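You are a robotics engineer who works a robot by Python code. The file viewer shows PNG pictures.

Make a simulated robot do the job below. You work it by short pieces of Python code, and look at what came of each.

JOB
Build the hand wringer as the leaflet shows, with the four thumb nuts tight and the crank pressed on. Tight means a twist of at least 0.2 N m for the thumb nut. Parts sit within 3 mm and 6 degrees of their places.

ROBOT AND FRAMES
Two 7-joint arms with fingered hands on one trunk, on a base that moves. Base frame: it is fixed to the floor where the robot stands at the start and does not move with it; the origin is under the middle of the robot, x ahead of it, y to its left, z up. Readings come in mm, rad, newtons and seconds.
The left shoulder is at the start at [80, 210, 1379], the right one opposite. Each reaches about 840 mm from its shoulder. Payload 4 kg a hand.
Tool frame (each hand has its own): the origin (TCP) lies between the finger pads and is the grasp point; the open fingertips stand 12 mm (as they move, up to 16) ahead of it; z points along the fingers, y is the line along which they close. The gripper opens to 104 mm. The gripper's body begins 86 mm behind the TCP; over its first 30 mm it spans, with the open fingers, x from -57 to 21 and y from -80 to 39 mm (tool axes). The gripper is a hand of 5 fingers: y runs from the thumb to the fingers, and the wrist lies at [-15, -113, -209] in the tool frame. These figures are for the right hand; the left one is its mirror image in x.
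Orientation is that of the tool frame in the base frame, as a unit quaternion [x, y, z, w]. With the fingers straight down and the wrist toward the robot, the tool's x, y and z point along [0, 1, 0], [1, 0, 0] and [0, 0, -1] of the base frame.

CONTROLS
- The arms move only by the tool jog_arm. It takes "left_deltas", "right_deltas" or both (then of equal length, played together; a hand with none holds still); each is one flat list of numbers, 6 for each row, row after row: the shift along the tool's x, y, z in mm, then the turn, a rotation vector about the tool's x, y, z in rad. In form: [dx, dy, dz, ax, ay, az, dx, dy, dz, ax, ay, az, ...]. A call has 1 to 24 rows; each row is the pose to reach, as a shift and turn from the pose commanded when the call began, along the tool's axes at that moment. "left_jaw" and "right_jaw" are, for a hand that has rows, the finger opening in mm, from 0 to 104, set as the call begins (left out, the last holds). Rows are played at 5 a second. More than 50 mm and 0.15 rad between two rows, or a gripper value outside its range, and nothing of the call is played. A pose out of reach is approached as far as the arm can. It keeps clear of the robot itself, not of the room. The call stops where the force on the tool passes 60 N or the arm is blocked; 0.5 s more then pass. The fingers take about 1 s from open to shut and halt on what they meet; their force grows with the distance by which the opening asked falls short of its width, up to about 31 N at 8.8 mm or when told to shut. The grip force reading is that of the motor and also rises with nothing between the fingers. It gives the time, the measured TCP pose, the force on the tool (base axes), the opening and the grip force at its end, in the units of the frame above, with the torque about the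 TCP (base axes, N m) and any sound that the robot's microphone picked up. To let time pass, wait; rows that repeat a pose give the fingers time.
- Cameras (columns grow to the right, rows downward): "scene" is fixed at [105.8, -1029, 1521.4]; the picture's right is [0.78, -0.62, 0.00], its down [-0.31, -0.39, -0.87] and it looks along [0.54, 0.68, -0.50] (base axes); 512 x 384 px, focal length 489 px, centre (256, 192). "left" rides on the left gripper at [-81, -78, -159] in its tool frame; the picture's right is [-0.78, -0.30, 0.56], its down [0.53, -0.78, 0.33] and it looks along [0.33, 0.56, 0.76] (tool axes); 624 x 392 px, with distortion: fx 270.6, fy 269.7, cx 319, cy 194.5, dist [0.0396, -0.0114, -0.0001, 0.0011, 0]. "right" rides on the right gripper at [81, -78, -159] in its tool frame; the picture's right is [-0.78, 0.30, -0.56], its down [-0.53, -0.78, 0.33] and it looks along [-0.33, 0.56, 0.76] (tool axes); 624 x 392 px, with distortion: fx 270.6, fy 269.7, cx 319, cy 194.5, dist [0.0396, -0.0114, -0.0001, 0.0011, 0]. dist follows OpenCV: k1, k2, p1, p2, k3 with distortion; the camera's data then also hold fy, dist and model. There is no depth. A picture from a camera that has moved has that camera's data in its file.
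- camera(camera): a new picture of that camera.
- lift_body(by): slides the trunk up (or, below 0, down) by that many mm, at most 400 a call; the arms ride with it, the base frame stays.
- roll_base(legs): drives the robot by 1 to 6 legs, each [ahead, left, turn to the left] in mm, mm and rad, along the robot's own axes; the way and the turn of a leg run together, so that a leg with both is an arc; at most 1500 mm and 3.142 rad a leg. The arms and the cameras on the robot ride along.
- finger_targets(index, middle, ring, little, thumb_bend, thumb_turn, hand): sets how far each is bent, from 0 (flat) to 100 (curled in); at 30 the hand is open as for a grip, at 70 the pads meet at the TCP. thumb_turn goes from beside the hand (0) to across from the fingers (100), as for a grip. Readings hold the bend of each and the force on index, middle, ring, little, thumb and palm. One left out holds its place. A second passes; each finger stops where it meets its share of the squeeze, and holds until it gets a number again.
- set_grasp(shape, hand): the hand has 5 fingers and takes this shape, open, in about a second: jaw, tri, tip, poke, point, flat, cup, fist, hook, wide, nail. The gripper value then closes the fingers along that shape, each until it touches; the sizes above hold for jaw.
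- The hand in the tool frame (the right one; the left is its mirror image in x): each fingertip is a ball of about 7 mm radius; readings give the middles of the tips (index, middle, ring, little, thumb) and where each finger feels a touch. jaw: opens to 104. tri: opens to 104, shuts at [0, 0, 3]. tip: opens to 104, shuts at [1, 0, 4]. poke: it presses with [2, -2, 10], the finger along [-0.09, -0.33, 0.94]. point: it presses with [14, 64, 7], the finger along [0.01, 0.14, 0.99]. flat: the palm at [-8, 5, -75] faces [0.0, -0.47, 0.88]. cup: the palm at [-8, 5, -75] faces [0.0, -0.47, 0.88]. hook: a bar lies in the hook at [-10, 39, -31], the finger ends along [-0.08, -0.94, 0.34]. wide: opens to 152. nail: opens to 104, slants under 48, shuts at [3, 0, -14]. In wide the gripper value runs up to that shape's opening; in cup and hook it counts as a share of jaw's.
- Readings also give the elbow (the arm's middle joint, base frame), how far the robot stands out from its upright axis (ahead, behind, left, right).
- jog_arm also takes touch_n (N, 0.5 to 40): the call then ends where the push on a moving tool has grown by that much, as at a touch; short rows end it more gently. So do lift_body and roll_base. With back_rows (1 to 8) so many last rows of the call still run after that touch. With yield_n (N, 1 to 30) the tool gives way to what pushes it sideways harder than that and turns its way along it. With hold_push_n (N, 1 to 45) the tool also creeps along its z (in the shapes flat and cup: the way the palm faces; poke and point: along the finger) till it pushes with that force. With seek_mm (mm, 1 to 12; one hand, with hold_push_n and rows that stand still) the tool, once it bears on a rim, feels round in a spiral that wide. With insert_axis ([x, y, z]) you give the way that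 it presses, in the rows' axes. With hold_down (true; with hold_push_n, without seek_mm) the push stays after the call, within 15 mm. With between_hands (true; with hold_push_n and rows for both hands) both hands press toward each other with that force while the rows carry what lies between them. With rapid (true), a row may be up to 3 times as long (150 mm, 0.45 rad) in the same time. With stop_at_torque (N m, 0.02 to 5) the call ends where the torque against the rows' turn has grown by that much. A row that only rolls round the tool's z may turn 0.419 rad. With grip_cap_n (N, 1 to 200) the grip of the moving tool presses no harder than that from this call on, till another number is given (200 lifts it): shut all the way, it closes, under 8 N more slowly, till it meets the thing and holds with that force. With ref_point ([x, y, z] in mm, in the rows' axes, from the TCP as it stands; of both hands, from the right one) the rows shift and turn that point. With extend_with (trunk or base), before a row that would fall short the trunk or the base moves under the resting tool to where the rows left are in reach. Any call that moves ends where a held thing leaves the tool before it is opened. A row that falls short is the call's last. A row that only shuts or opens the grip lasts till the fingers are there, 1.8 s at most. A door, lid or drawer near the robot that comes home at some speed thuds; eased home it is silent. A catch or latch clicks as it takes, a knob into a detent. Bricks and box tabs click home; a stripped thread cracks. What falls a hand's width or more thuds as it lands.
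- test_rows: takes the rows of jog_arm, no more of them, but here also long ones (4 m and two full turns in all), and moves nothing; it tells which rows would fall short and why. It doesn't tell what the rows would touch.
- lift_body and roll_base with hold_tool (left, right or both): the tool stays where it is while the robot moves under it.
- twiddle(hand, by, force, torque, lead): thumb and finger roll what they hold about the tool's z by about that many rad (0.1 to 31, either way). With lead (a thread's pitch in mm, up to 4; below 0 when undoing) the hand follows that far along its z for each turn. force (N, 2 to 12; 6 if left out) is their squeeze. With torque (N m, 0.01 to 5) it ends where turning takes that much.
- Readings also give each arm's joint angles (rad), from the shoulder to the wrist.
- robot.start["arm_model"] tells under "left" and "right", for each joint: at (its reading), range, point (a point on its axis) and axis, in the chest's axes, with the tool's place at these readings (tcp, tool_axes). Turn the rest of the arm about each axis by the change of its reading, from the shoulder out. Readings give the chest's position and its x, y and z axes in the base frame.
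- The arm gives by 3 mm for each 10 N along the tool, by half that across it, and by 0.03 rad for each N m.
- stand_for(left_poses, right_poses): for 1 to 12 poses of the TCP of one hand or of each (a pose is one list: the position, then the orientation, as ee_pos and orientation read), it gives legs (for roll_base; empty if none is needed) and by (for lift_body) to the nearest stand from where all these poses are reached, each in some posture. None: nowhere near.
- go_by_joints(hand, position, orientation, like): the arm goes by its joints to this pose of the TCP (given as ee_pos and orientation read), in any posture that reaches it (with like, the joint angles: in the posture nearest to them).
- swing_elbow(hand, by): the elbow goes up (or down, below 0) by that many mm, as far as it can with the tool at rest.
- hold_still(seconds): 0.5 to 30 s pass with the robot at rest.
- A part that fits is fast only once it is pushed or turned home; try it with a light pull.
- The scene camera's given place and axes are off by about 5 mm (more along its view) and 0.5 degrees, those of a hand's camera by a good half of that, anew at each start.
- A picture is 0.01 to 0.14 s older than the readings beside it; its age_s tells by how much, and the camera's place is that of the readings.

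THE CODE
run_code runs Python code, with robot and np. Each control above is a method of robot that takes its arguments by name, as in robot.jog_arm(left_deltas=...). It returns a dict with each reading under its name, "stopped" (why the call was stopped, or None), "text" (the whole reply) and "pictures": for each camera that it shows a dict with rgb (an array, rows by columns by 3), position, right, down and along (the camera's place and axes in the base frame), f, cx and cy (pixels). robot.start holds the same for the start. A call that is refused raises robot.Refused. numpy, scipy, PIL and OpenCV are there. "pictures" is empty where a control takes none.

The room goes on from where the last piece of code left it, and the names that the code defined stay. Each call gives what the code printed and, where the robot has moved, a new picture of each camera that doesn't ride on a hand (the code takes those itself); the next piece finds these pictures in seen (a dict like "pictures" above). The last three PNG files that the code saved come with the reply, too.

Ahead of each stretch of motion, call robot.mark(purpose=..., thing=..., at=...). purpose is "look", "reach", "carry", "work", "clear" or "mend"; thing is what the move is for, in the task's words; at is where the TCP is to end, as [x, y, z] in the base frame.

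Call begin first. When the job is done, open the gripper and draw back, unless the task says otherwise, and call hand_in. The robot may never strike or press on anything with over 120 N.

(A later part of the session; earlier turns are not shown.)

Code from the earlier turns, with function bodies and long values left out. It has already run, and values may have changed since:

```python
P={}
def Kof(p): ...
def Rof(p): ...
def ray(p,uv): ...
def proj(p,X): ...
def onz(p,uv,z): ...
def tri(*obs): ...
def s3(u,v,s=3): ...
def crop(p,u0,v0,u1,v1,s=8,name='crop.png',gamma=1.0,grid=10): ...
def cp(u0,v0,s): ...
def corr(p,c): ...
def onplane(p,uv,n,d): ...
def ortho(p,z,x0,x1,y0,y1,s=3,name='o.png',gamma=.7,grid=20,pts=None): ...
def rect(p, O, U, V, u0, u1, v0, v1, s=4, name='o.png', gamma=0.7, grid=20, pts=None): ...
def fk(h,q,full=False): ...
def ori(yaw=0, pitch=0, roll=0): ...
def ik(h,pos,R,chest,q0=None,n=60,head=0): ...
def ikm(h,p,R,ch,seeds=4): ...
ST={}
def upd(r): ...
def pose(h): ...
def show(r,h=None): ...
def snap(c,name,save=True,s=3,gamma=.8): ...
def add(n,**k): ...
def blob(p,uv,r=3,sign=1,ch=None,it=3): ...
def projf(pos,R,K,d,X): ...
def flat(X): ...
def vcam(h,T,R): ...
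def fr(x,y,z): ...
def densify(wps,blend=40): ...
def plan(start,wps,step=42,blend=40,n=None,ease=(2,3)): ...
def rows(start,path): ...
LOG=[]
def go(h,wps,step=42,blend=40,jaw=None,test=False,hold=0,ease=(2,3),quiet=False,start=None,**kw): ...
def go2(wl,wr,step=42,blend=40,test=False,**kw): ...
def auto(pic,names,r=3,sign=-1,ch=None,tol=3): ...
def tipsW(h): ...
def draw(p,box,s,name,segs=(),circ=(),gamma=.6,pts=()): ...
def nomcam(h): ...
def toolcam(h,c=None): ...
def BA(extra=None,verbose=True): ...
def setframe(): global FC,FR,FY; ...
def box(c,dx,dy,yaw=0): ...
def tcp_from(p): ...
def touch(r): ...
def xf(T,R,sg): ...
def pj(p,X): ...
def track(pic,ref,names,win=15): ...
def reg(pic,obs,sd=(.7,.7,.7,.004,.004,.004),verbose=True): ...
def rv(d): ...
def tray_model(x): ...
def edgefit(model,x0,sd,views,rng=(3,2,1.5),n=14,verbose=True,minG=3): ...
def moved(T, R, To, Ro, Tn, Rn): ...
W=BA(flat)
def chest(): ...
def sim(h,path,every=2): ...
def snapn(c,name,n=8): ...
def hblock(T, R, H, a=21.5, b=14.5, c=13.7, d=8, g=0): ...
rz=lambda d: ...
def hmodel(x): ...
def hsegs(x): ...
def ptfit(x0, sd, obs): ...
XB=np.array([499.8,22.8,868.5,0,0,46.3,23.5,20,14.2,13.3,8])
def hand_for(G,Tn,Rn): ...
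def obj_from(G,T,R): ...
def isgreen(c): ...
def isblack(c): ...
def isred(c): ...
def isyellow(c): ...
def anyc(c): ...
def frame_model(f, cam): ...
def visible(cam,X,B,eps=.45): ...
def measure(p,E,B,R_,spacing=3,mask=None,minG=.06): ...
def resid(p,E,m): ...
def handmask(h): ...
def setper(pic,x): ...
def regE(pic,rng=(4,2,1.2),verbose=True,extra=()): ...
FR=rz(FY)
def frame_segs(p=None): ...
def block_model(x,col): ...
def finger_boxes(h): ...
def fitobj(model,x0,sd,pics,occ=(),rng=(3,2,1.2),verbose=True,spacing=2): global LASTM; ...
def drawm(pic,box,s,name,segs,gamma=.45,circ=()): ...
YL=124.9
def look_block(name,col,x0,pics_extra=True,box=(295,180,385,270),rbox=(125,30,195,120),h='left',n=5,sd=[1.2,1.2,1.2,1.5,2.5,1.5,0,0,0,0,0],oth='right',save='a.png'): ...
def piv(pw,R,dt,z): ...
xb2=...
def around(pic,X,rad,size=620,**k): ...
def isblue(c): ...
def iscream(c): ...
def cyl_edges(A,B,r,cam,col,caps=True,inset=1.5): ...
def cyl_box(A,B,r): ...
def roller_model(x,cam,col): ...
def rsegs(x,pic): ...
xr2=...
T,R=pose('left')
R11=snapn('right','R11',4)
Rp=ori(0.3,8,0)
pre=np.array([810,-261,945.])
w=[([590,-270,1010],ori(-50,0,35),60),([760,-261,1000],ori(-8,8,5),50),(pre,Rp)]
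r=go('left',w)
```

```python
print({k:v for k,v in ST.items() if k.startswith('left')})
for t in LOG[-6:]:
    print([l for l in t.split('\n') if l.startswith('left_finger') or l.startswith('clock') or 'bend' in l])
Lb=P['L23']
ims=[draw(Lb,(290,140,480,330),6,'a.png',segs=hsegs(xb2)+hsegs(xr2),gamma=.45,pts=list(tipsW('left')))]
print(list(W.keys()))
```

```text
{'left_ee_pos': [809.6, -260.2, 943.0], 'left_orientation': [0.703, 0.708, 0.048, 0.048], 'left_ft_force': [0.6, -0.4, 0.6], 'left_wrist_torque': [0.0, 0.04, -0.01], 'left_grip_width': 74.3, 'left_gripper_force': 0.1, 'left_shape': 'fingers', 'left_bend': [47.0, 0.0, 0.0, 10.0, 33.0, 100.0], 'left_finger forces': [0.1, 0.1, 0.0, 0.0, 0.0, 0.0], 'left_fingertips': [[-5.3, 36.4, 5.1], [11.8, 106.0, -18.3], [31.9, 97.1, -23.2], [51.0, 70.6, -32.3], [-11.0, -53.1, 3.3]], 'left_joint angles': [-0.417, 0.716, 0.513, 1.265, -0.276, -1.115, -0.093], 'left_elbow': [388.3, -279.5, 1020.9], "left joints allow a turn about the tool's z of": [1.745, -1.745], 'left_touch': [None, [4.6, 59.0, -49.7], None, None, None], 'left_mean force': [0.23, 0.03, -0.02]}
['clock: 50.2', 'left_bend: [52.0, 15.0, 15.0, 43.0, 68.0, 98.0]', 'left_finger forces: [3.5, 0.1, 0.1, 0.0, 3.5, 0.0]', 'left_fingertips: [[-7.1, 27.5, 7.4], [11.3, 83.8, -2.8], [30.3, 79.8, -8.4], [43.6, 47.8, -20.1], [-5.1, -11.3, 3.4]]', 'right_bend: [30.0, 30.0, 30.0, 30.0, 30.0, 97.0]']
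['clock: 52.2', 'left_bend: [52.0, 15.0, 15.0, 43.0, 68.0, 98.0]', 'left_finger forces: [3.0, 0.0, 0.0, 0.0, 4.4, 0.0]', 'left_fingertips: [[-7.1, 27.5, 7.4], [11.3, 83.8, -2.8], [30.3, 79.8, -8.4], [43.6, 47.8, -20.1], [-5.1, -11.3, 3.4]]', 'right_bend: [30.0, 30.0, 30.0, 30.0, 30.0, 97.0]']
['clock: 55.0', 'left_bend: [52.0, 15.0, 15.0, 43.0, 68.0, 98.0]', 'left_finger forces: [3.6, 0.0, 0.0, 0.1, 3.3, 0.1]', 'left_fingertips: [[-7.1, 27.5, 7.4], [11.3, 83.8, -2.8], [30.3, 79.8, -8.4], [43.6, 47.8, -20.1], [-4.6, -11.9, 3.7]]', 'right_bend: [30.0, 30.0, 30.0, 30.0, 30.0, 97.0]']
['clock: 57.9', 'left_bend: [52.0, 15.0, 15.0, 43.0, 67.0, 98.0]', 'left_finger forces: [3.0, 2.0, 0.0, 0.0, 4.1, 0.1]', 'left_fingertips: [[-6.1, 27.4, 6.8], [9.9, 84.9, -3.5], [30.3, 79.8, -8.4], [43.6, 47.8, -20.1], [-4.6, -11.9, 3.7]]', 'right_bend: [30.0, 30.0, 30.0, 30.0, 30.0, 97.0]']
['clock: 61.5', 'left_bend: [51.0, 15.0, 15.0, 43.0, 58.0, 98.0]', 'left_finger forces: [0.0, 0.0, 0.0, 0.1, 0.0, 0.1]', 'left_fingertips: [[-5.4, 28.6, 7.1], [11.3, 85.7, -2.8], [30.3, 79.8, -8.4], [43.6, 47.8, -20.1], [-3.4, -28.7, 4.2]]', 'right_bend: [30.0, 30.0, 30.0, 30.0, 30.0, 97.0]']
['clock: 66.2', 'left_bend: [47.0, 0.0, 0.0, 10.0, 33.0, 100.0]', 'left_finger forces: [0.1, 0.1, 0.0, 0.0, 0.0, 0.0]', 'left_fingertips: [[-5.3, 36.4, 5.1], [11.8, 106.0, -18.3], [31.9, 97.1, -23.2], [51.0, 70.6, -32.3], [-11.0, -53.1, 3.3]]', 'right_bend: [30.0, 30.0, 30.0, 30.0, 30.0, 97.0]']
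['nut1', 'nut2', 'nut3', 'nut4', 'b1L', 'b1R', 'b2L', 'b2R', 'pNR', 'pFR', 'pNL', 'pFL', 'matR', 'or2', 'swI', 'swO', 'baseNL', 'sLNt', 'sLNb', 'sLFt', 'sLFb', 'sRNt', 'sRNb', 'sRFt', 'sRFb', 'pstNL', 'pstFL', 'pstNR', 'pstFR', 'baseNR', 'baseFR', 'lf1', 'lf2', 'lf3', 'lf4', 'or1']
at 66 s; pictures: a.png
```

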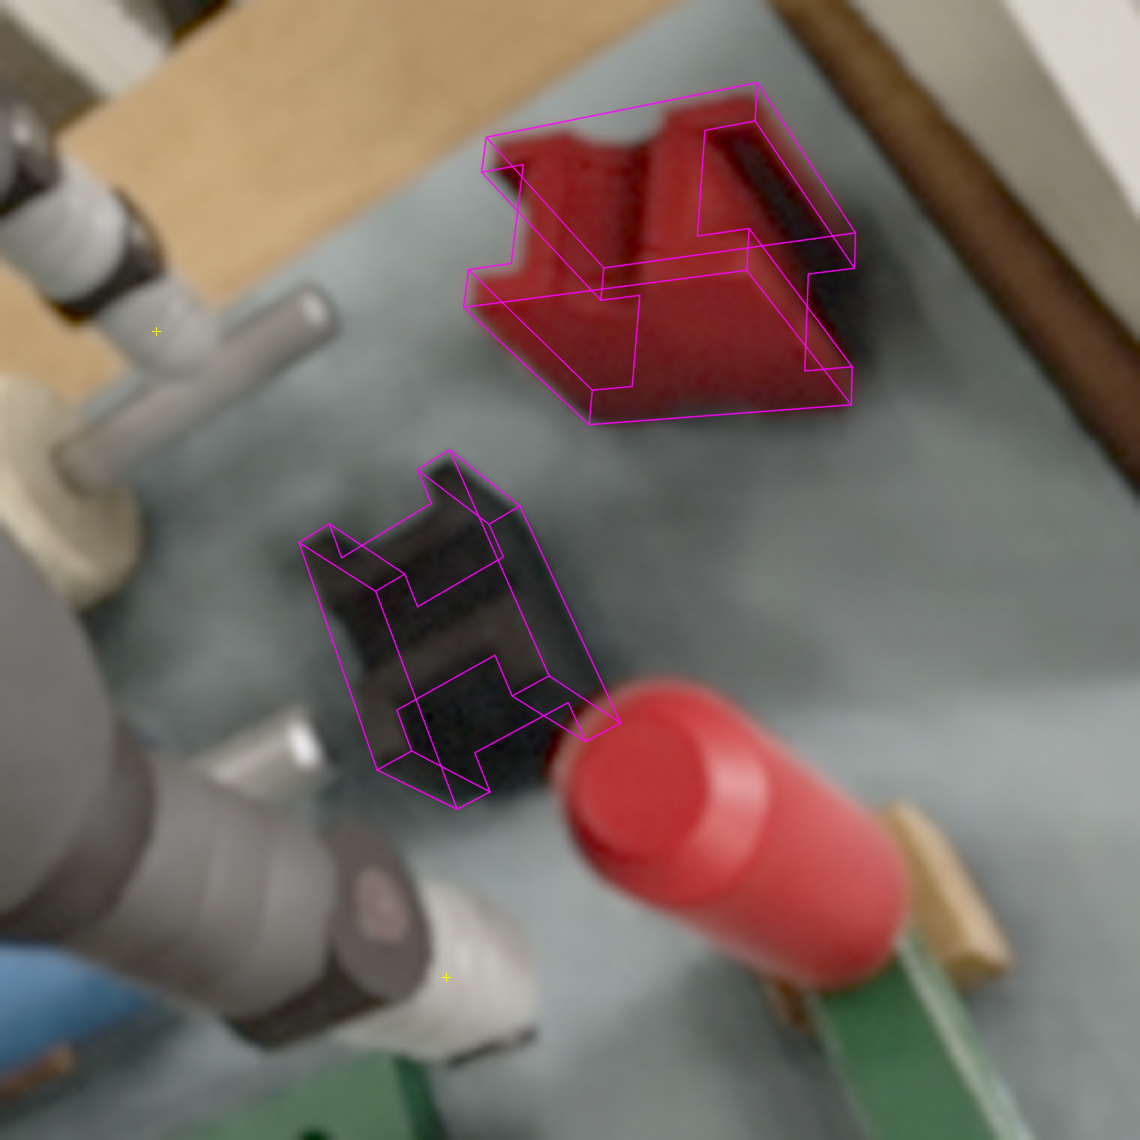

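```python
r=upd(robot.finger_targets(hand='left',thumb_bend=51)); show(r,'left'); print(r['left_bend'],r['left_fingertips'],r['left_touch'])
print(r['text'][:1500])
```

```text
t 67.5 stopped: None
  left pos [808.4, -260.9, 942.2] F [0.4, 0.9, 0.4] T [0.03, 0.01, 0.01] w 77.4 gf 0.1 ff [0.0, 0.0, 0.0, 0.0, 0.0, 0.0] elbow [390.4, -280.1, 1019.3]
Traceback (most recent call last):
  File "code60", line 1, in <module>
    r=upd(robot.finger_targets(hand='left',thumb_bend=51)); show(r,'left'); print(r['left_bend'],r['left_fingertips'],r['left_touch'])
                                                                                                                      ~^^^^^^^^^^^^^^
KeyError: 'left_touch'
at 67 s; pictures: scene
```

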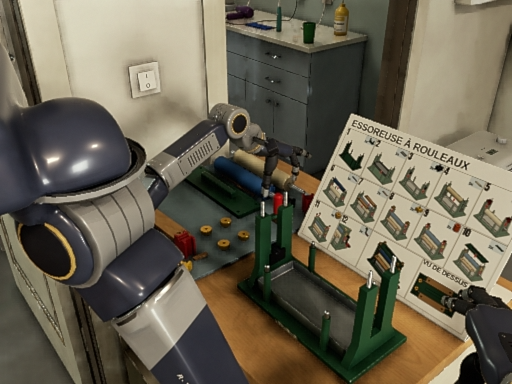

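```python
print(r['text'][:2500]); snap('left','L24')
print(ST['left_bend'],ST['left_fingertips'])
```

```text
clock: 67.5
left_ee_pos: [808.4, -260.9, 942.2]
left_orientation: [0.703, 0.708, 0.049, 0.048]
left_ft_force: [0.4, 0.9, 0.4]
left_mean force: [0.1, -0.21, -0.12]
left_wrist_torque: [0.03, 0.01, 0.01]
left_grip_width: 77.4
left_gripper_force: 0.1
left_shape: fingers
left_bend: [47.0, 0.0, 0.0, 10.0, 33.0, 97.0]
left_finger forces: [0.0, 0.0, 0.0, 0.0, 0.0, 0.0]
left_fingertips: [[-5.3, 36.4, 5.1], [11.0, 106.4, -19.5], [33.4, 96.2, -23.1], [51.0, 70.6, -32.3], [-3.3, -56.3, 3.3]]
left_joint angles: [-0.417, 0.714, 0.513, 1.269, -0.274, -1.117, -0.094]
left_elbow: [390.4, -280.1, 1019.3]
right_ee_pos: [560.2, -853.1, 1052.5]
right_orientation: [0.388, 0.868, 0.307, 0.039]
right_ft_force: [-0.1, 1.0, -0.4]
right_mean force: [-0.15, 0.12, 0.07]
right_wrist_torque: [-0.02, -0.03, 0.0]
right_grip_width: 103.5
right_gripper_force: 0.0
right_shape: jaw
right_bend: [30.0, 30.0, 30.0, 30.0, 30.0, 97.0]
right_finger forces: [0.0, 0.0, 0.1, 0.1, 0.1, 0.0]
right_fingertips: [[6.1, 57.9, 3.5], [-10.8, 58.8, 4.1], [-27.9, 59.4, -0.3], [-42.7, 57.3, -18.5], [-0.2, -58.3, 2.1]]
right_joint angles: [1.122, 0.745, -0.035, 1.21, 1.421, -2.014, -1.108]
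right_elbow: [305.7, -786.9, 1023.0]
trunk travel left (down, up): [-635.0, 205.0]
robot x, y, heading: [146.0, -404.7, -0.004]
stands out: [776.0, 270.0, 294.0, 681.0]
chest position: [148.8, -406.6, 1260.1]
chest axes: [[1.0, -0.0046, -0.0025], [0.0046, 1.0, 0.0013], [0.0025, -0.0013, 1.0]]
[47.0, 0.0, 0.0, 10.0, 33.0, 97.0] [[-5.3, 36.4, 5.1], [11.0, 106.4, -19.5], [33.4, 96.2, -23.1], [51.0, 70.6, -32.3], [-3.3, -56.3, 3.3]]
at 67 s; pictures: left.png
```

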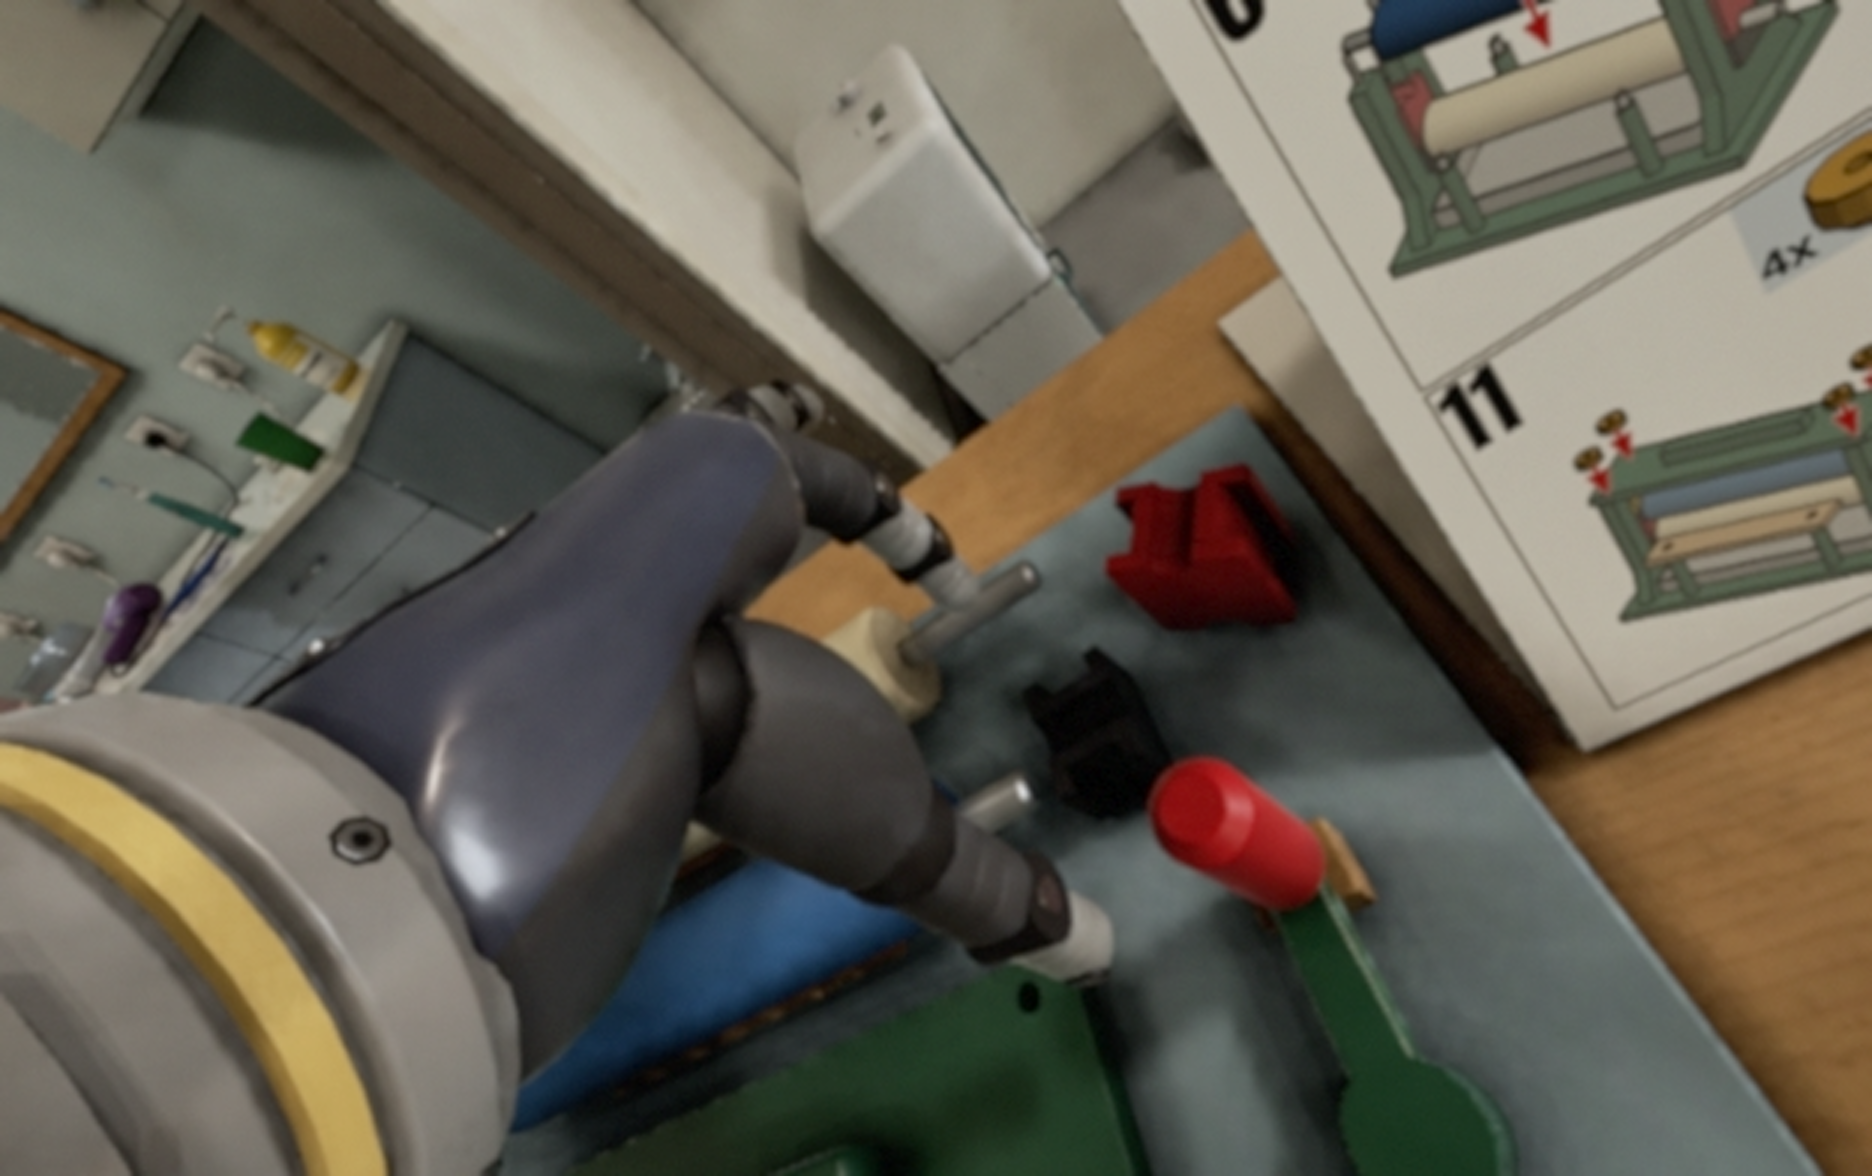

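```python
def fing(h='left',**k):
    r=upd(robot.finger_targets(hand=h,**k)); LOG.append(r['text']); print('t',r['clock'],r['stopped'],'bend',r[h+'_bend'],'ff',r[h+'_finger forces'],'w',r[h+'_grip_width'],'F',r[h+'_mean force'] if h+'_mean force' in r else r[h+'_ft_force'],'\n  tips',r[h+'_fingertips'],r.get(h+'_touch')); return r
r=fing(index=49,thumb_bend=53)
```

```text
t 68.7 None bend [47.0, 0.0, 0.0, 10.0, 33.0, 99.0] ff [0.0, 0.0, 0.0, 0.0, 0.1, 0.1] w 75.7 F [0.12, 0.06, -0.13] 
  tips [[-5.3, 36.4, 5.1], [11.0, 106.4, -19.5], [33.4, 99.5, -26.2], [51.0, 70.6, -32.3], [-0.5, -54.0, 3.6]] None
at 69 s; pictures: scene
```

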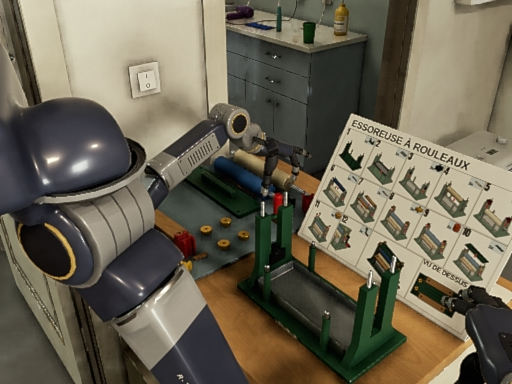

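```python
print([ (l) for t in LOG for l in t.split('\n') if l.startswith('left_shape')])
x2=fitobj(lambda x,c:block_model(x,isblack),xb2,[2,2,.3,0,0,3,0,0,0,0,0],['L23'],finger_boxes('left'))
x3=fitobj(lambda x,c:block_model(x,isred),xr2,[2,2,.3,0,0,3,0,0,0,0,0],['L23'],finger_boxes('left'))
```

```text
['left_shape: jaw', 'left_shape: jaw', 'left_shape: jaw', 'left_shape: jaw', 'left_shape: jaw', 'left_shape: jaw', 'left_shape: jaw', 'left_shape: jaw', 'left_shape: jaw', 'left_shape: jaw', 'left_shape: jaw', 'left_shape: fingers', 'left_shape: fingers', 'left_shape: fingers', 'left_shape: fingers', 'left_shape: fingers', 'left_shape: fingers', 'left_shape: fingers', 'left_shape: fingers', 'left_shape: fingers', 'left_shape: fingers', 'left_shape: fingers']
fit [820.14, -267.54, 867.33, 0.0, 0.0, 1.27, 23.8, 19.8, 14.2, 13.3, 8.3] sd [0.3, 0.19, 0.37, 0.48] {'L23': 62}
fit [850.85, -321.38, 865.47, 0.0, 0.0, 59.83, 42.77, 20.0, 14.3, 13.3, 8.2] sd [0.58, 0.1, 0.75, 0.32] {'L23': 120}
at 69 s; pictures: none, as the robot has not moved
```

```python
xb2n=x2.copy(); xb2n[:2]=[820.4,-267.4]; xb2n[2]=867.6; xb2n[5]=1.0
Rp=ori(1.0,4,0); pin=np.array([820.4,-268.6,883.]); Tg=pin-Rp@np.array([0,0,4.])
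print(Tg); go('left',[(Tg+[0,0,42],Rp,15),(Tg,Rp)],step=14,test=True)
r=upd(robot.set_grasp(shape='jaw',hand='left')); show(r,'left'); print(r['left_bend'],r['left_fingertips'])
r=go('left',[(Tg+[0,0,36],Rp)],step=7,jaw=54,grip_cap_n=8); print(r['left_bend'],r['left_fingertips']); print(tipsW('left').round(1))
snapn('left','L25',3); draw(P['L25'],(270,120,470,320),6,'a.png',segs=hsegs(xb2n)+hsegs(xr2),gamma=.45,pts=list(tipsW('left')));
```

```text
[ 820.1210166  -268.60486967  886.9902562 ]
7 rows; every row is in reach
left fingertips at the last pose, as now bent (base frame): [[856.0, -273.0, 884.0], [924.0, -254.0, 914.0], [917.0, -232.0, 920.0], [887.0, -215.0, 923.0], [766.0, -268.0, 880.0]]
t 69.6 stopped: None
  left pos [808.4, -261.0, 942.2] F [0.1, 0.1, -0.5] T [0.04, 0.01, 0.01] w 99.1 gf 0.0 ff [0.0, 0.1, 0.0, 0.1, 0.0, 0.0] elbow [390.4, -280.1, 1019.3]
[30.0, 28.0, 25.0, 29.0, 26.0, 98.0] [[-6.2, 57.7, 3.6], [11.4, 62.7, 4.3], [28.0, 66.0, -1.7], [43.0, 58.1, -21.1], [-0.4, -58.7, 1.4]]
t 71.3 stopped: None
  left pos [819.7, -266.5, 923.2] F [0.3, -0.5, -0.3] T [-0.03, -0.02, -0.01] w 54.0 gf 0.1 ff [0.0, 0.0, 0.1, 0.1, 0.1, 0.1] elbow [402.0, -278.4, 1030.8]
  err [-0.4  2.1  0.2] [-0.27 -0.14 -0.12]
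[49.0, 49.0, 49.0, 49.0, 49.0, 100.0] [[-5.7, 34.2, 3.9], [10.2, 34.3, 4.6], [26.0, 34.7, -0.3], [42.9, 37.0, -12.9], [0.2, -35.7, 2.6]]
[[ 854.2 -271.7  921.8]
 [ 854.1 -255.8  921. ]
 [ 853.9 -240.   925.9]
 [ 855.  -223.   938.5]
 [ 784.3 -266.9  918. ]]
noise 8.59
at 71 s; pictures: scene, a.png
```

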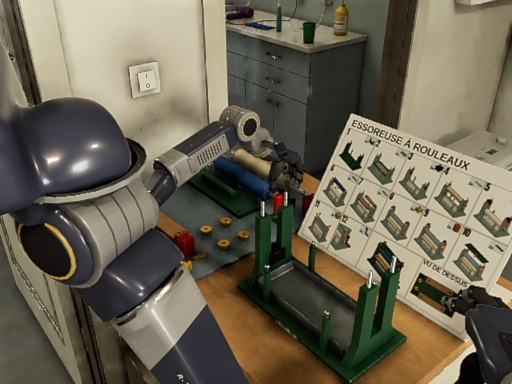

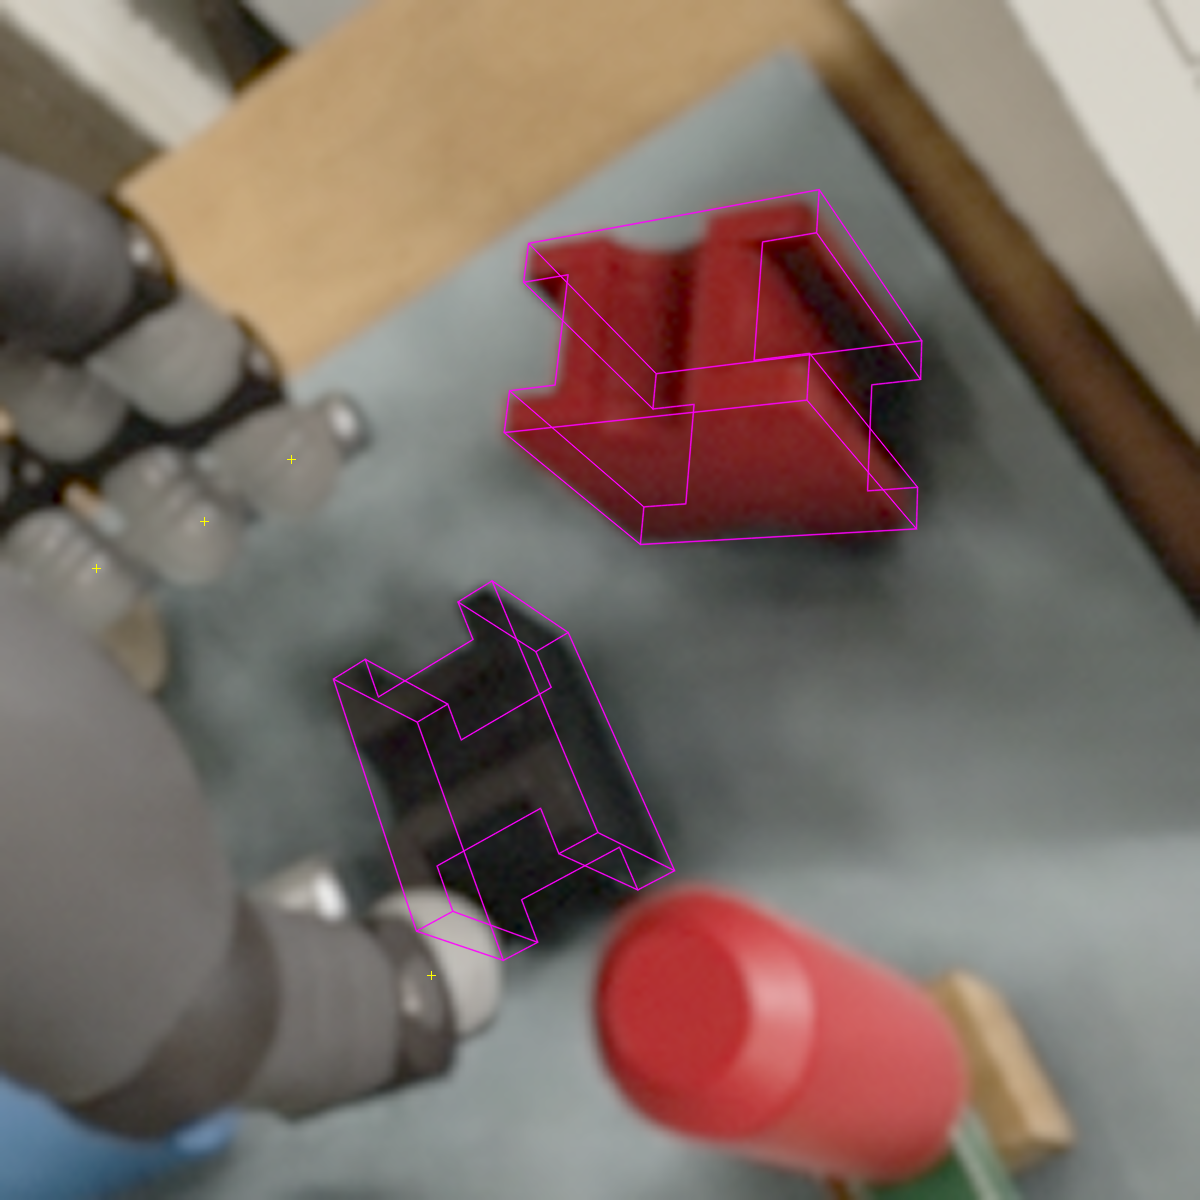

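```python
robot.mark(purpose='reach',thing='black bearing block',at=Tg.round().tolist())
r=go('left',[(Tg+[0.5,-0.3,0],Rp)],step=9,touch_n=3); touch(r); print(tipsW('left').round(1))
if not r['stopped']:
    r=upd(robot.jog_arm(left_deltas=[0]*6,left_jaw=22,grip_cap_n=10)); show(r,'left'); touch(r); print(r['left_bend'],tipsW('left').round(1))
snapn('left','L26',3); draw(P['L26'],(270,120,470,320),6,'a.png',segs=hsegs(xb2n),gamma=.45,pts=list(tipsW('left')));
```

```text
t 73.3 stopped: None
  left pos [820.0, -269.9, 885.7] F [0.1, 0.5, 0.5] T [0.03, -0.02, -0.03] w 54.1 gf 0.0 ff [0.0, 0.0, 0.0, 0.0, 0.0, 0.0] elbow [396.3, -276.4, 1025.0]
  err [-0.6 -1.  -1.3] [0.04 0.35 0.22]
   [] 
[[ 854.5 -274.9  884. ]
 [ 854.3 -259.   883.3]
 [ 854.1 -243.2  888.2]
 [ 855.2 -226.3  901. ]
 [ 784.5 -270.5  880.8]]
t 74.6 stopped: None
  left pos [820.1, -270.0, 886.0] F [-0.1, 0.5, 0.9] T [0.0, 0.01, -0.04] w 28.7 gf 10.0 ff [3.0, 5.2, 0.0, 0.1, 7.5, 0.0] elbow [396.3, -276.4, 1025.0]
   ['left_touch: [[-8.8, 19.3, 6.1], [11.4, 18.1, 3.9], -, -, [-0.6, -13.3, 3.1]]'] 
[62.0, 57.0, 63.0, 63.0, 59.0, 100.0] [[ 838.2 -275.8  883.6]
 [ 843.3 -258.2  883.6]
 [ 835.1 -242.8  887.5]
 [ 836.3 -227.2  899.4]
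 [ 800.  -271.4  882.2]]
noise 1.01
at 75 s; pictures: scene, a.png
```

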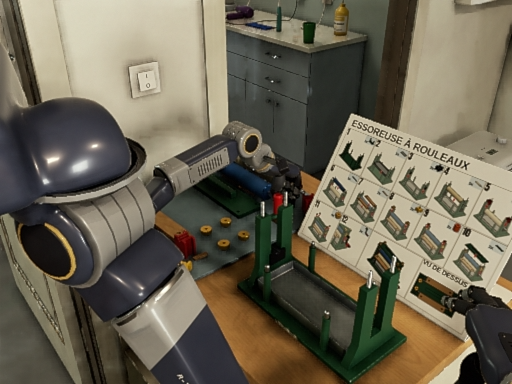

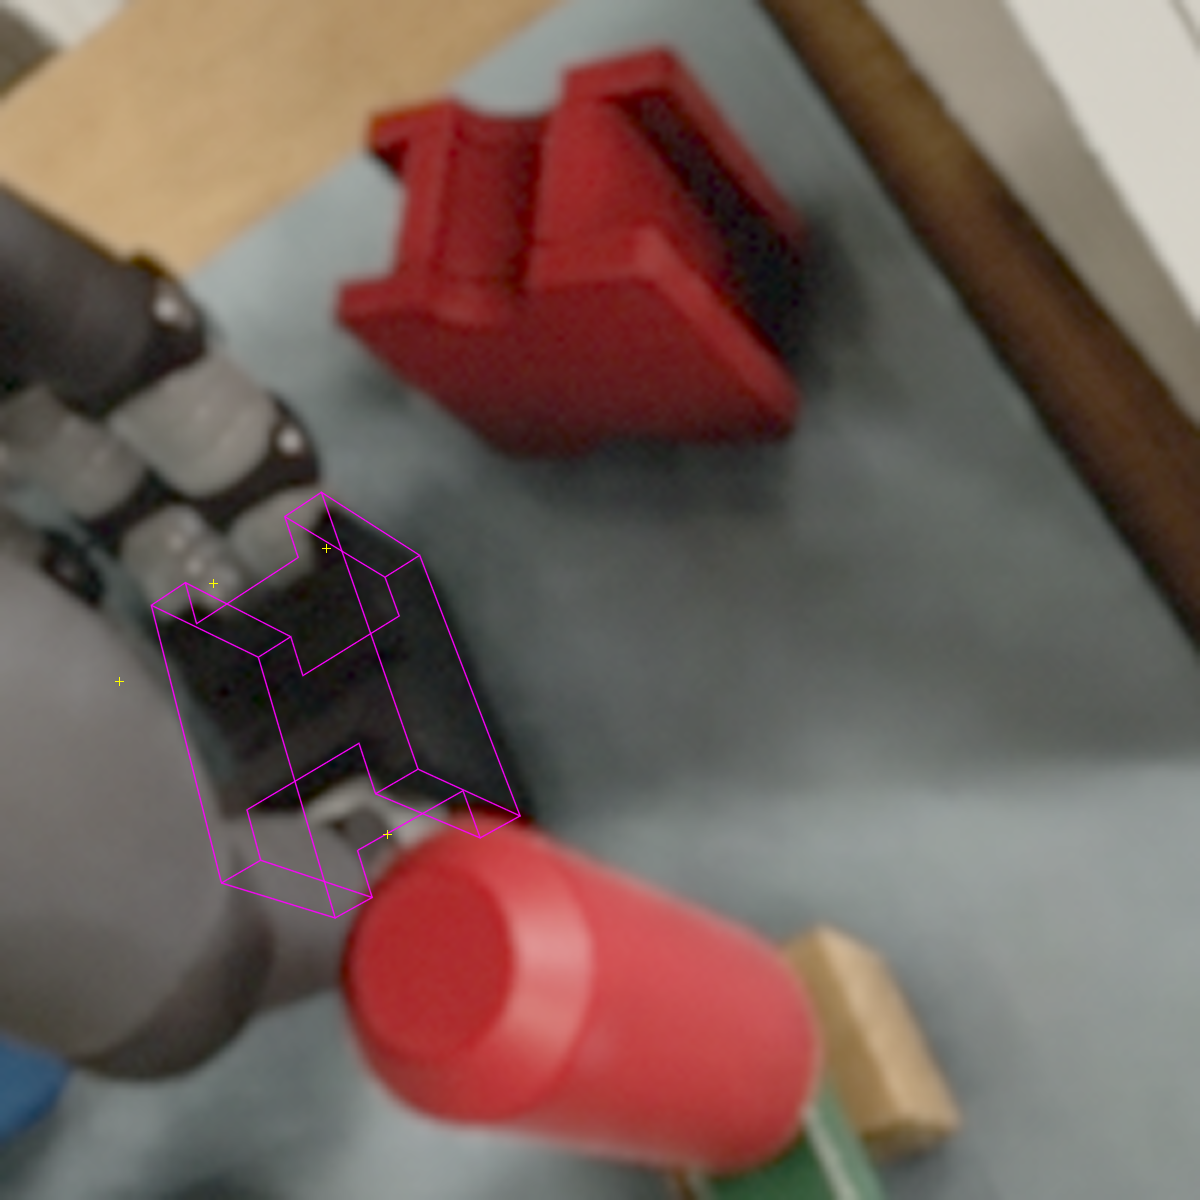

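```python
T,R=pose('left'); G=(R.T@(np.array([819.6,-267.8,867.6])-T),R.T@rz(1.0))
Tn,Rn=hand_for(G,[622,-160,867.6],rz(0))
robot.mark(purpose='carry',thing='black bearing block',at=Tn.round().tolist())
w=[(T+[0,0,48],R,25),(Tn+[0,0,48],Rn,30),(Tn+[0,0,7],Rn)]
go('left',w,step=30,test=True)
r=go('left',w,step=30); touch(r)
snapn('left','L27',3); To,Ro=obj_from(G,*pose('left')); print(To)
draw(P['L27'],(270,120,470,320),6,'a.png',segs=hblock(To,Ro,*XB[6:11]),gamma=.45,pts=list(tipsW('left')));
```

```text
13 rows; every row is in reach
left fingertips at the last pose, as now bent (base frame): [[641.0, -167.0, 891.0], [646.0, -150.0, 891.0], [639.0, -134.0, 894.0], [640.0, -118.0, 906.0], [603.0, -163.0, 890.0]]
t 77.6 stopped: None
  left pos [624.5, -160.6, 894.3] F [0.8, -0.1, -1.3] T [0.02, 0.0, -0.01] w 24.7 gf 9.3 ff [2.9, 6.2, 0.0, 0.0, 7.8, 0.1] elbow [233.7, -211.6, 962.3]
  err [2.  1.6 1.3] [ 0.11 -0.08  0.03]
   ['left_touch: [[-9.0, 17.3, 7.1], [10.9, 18.5, 3.7], -, -, [0.3, -15.3, 4.3]]'] 
noise 3.46
[ 624.0631211  -158.35584121  875.90372624]
at 78 s; pictures: scene, a.png
```

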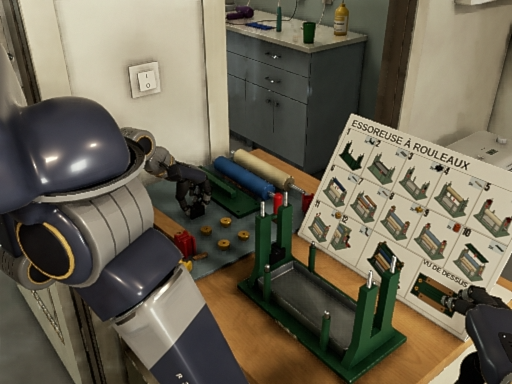

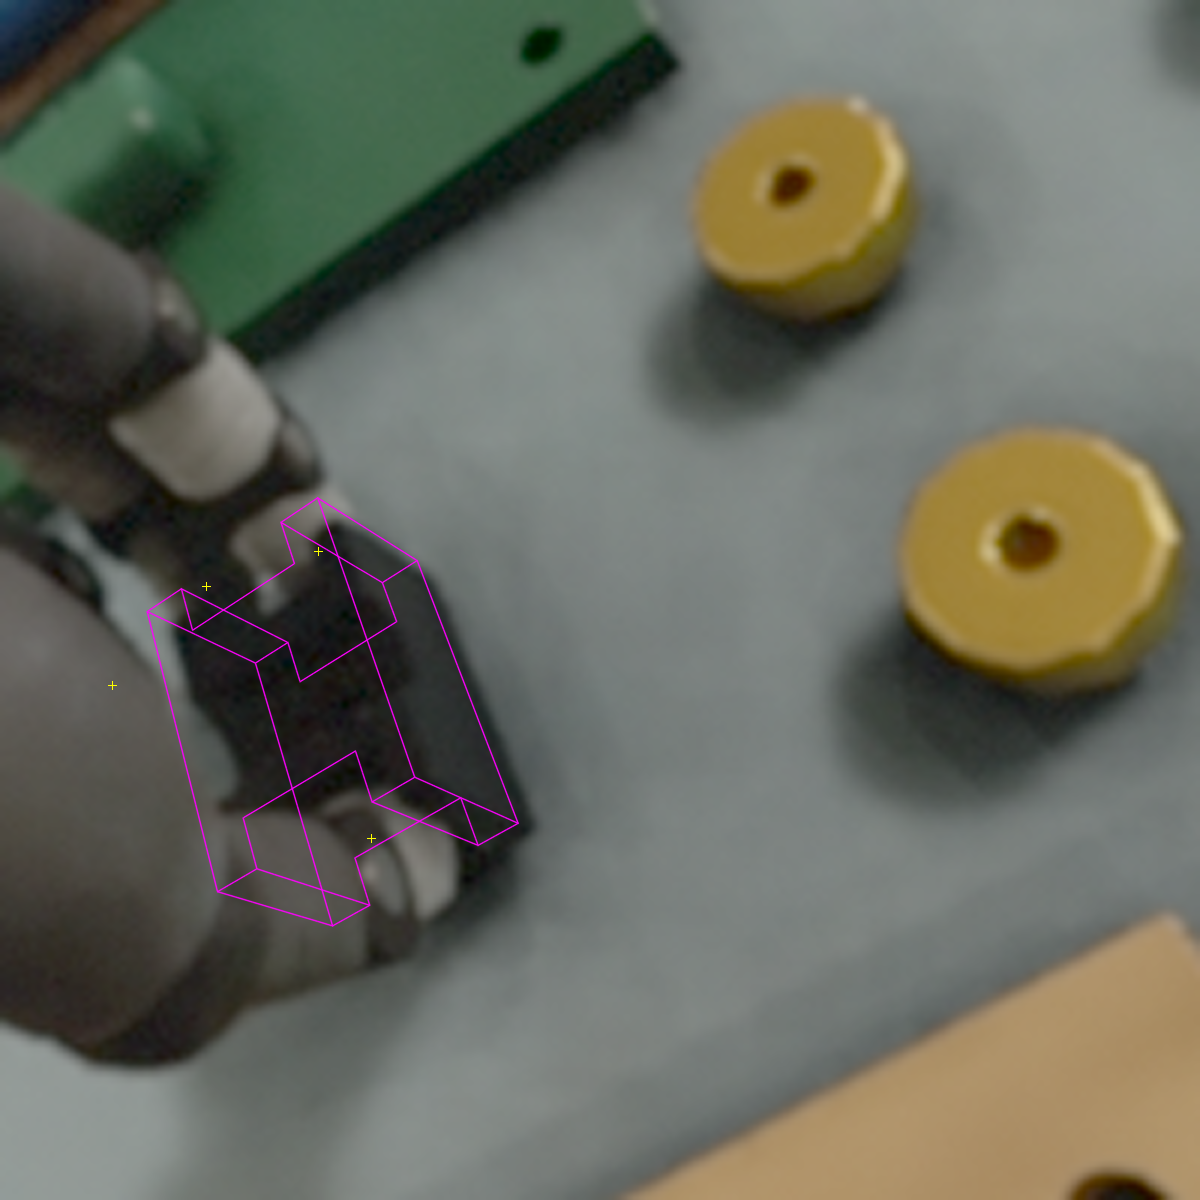

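```python
T,R=pose('left')
r=go('left',[(T+[0,0,-11],R)],step=3,touch_n=1.5,ease=(0,0)); touch(r)
To,Ro=obj_from(G,*pose('left')); print('block',To.round(1))
Rg=ori(-90,0,45); pcG=np.array([-5.5,4,4.5]); pw=np.array([To[0]-11.5,To[1],881.]); Tg=pw-Rg@pcG
T,R=pose('left')
w=[(T+[0,0,50],R,18),(Tg+[0,0,62],ori(-60,1,28),25),(Tg+[0,0,36],Rg)]
p=go('left',w,step=25,test=True)
print(ikm('left',Tg,Rg,chest()))
```

```text
t 79.0 stopped: stopped in row 4 (left hand): the force on the tool changed by as much as was asked; the commanded pose now lies on the row's line, as far along as the tool got
  left pos [624.3, -162.5, 887.7] F [-0.2, -0.1, 0.5] T [0.03, -0.01, -0.01] w 23.9 gf 9.5 ff [2.5, 6.5, 0.0, 0.0, 7.6, 0.0] elbow [229.5, -209.4, 958.5]
  err [-0.2 -1.9  4.4] [0. 0. 0.]
   ['left_touch: [[-8.6, 18.3, 5.6], [11.1, 17.6, 3.6], -, -, [0.5, -14.9, 3.8]]'] 
block [ 623.9 -160.3  869.3]
22 rows; every row is in reach
left fingertips at the last pose, as now bent (base frame): [[610.0, -173.0, 915.0], [622.0, -178.0, 927.0], [631.0, -170.0, 941.0], [633.0, -172.0, 961.0], [614.0, -135.0, 920.0]]
(array([ 0.24435554,  0.08591792,  0.32609627,  1.71604383,  0.91800425,
       -1.55609867, -2.31247668]), np.float64(4.768329481283562e-13), np.float64(0.4510313317136374), array([ 234.69677768, -199.98897942,  959.43199865]))
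at 79 s; pictures: scene
```

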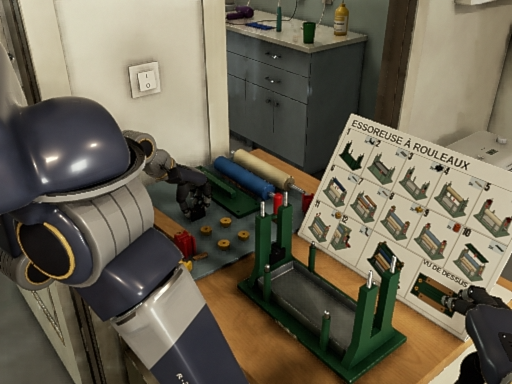

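```python
robot.mark(purpose='reach',thing='black bearing block',at=Tg.round().tolist())
r=upd(robot.jog_arm(left_deltas=[0]*6,left_jaw=52)); touch(r); print(r['left_grip_width'])
r=go('left',w,step=25); touch(r)
r=fing(middle=15,ring=15,little=15)
snapn('left','L28',5); x0=np.r_[To[0],To[1],867.6,0,0,0,XB[6:11]]
x2=fitobj(lambda x,c:block_model(x,isblack),x0,[3,3,.3,0,0,5,0,0,0,0,0],['L28'],finger_boxes('left'),rng=(5,3,2,1.2))
draw(P['L28'],(270,120,470,320),6,'a.png',segs=hsegs(x2),gamma=.45,pts=list(tipsW('left'))); snap('left','L28s');
```

```text
[] 
51.8
t 85.4 stopped: None
  left pos [612.4, -153.5, 924.1] F [0.3, -0.5, 0.2] T [-0.03, 0.0, -0.01] w 52.3 gf 0.0 ff [0.0, 0.0, 0.1, 0.0, 0.0, 0.0] elbow [257.9, -208.1, 963.5]
  err [-0.7  2.8  0. ] [-0.32  0.08 -0.13]
   [] 
t 86.6 None bend [50.0, 32.0, 32.0, 37.0, 47.0, 100.0] ff [0.0, 0.0, 0.1, 0.0, 0.0, 0.1] w 52.9 F [-0.05, -0.09, 0.14] 
  tips [[-6.4, 33.2, 4.1], [10.1, 56.9, 4.2], [28.2, 56.7, -0.4], [44.0, 51.6, -17.2], [-0.2, -35.7, 2.9]] None
noise 1.91
fit [624.79, -163.04, 868.59, 0.0, 0.0, -2.42, 23.8, 19.8, 14.2, 13.3, 8.3] sd [1.0, 0.54, 0.57, 0.6] {'L28': 58}
at 87 s; pictures: scene, a.png, left.png
```

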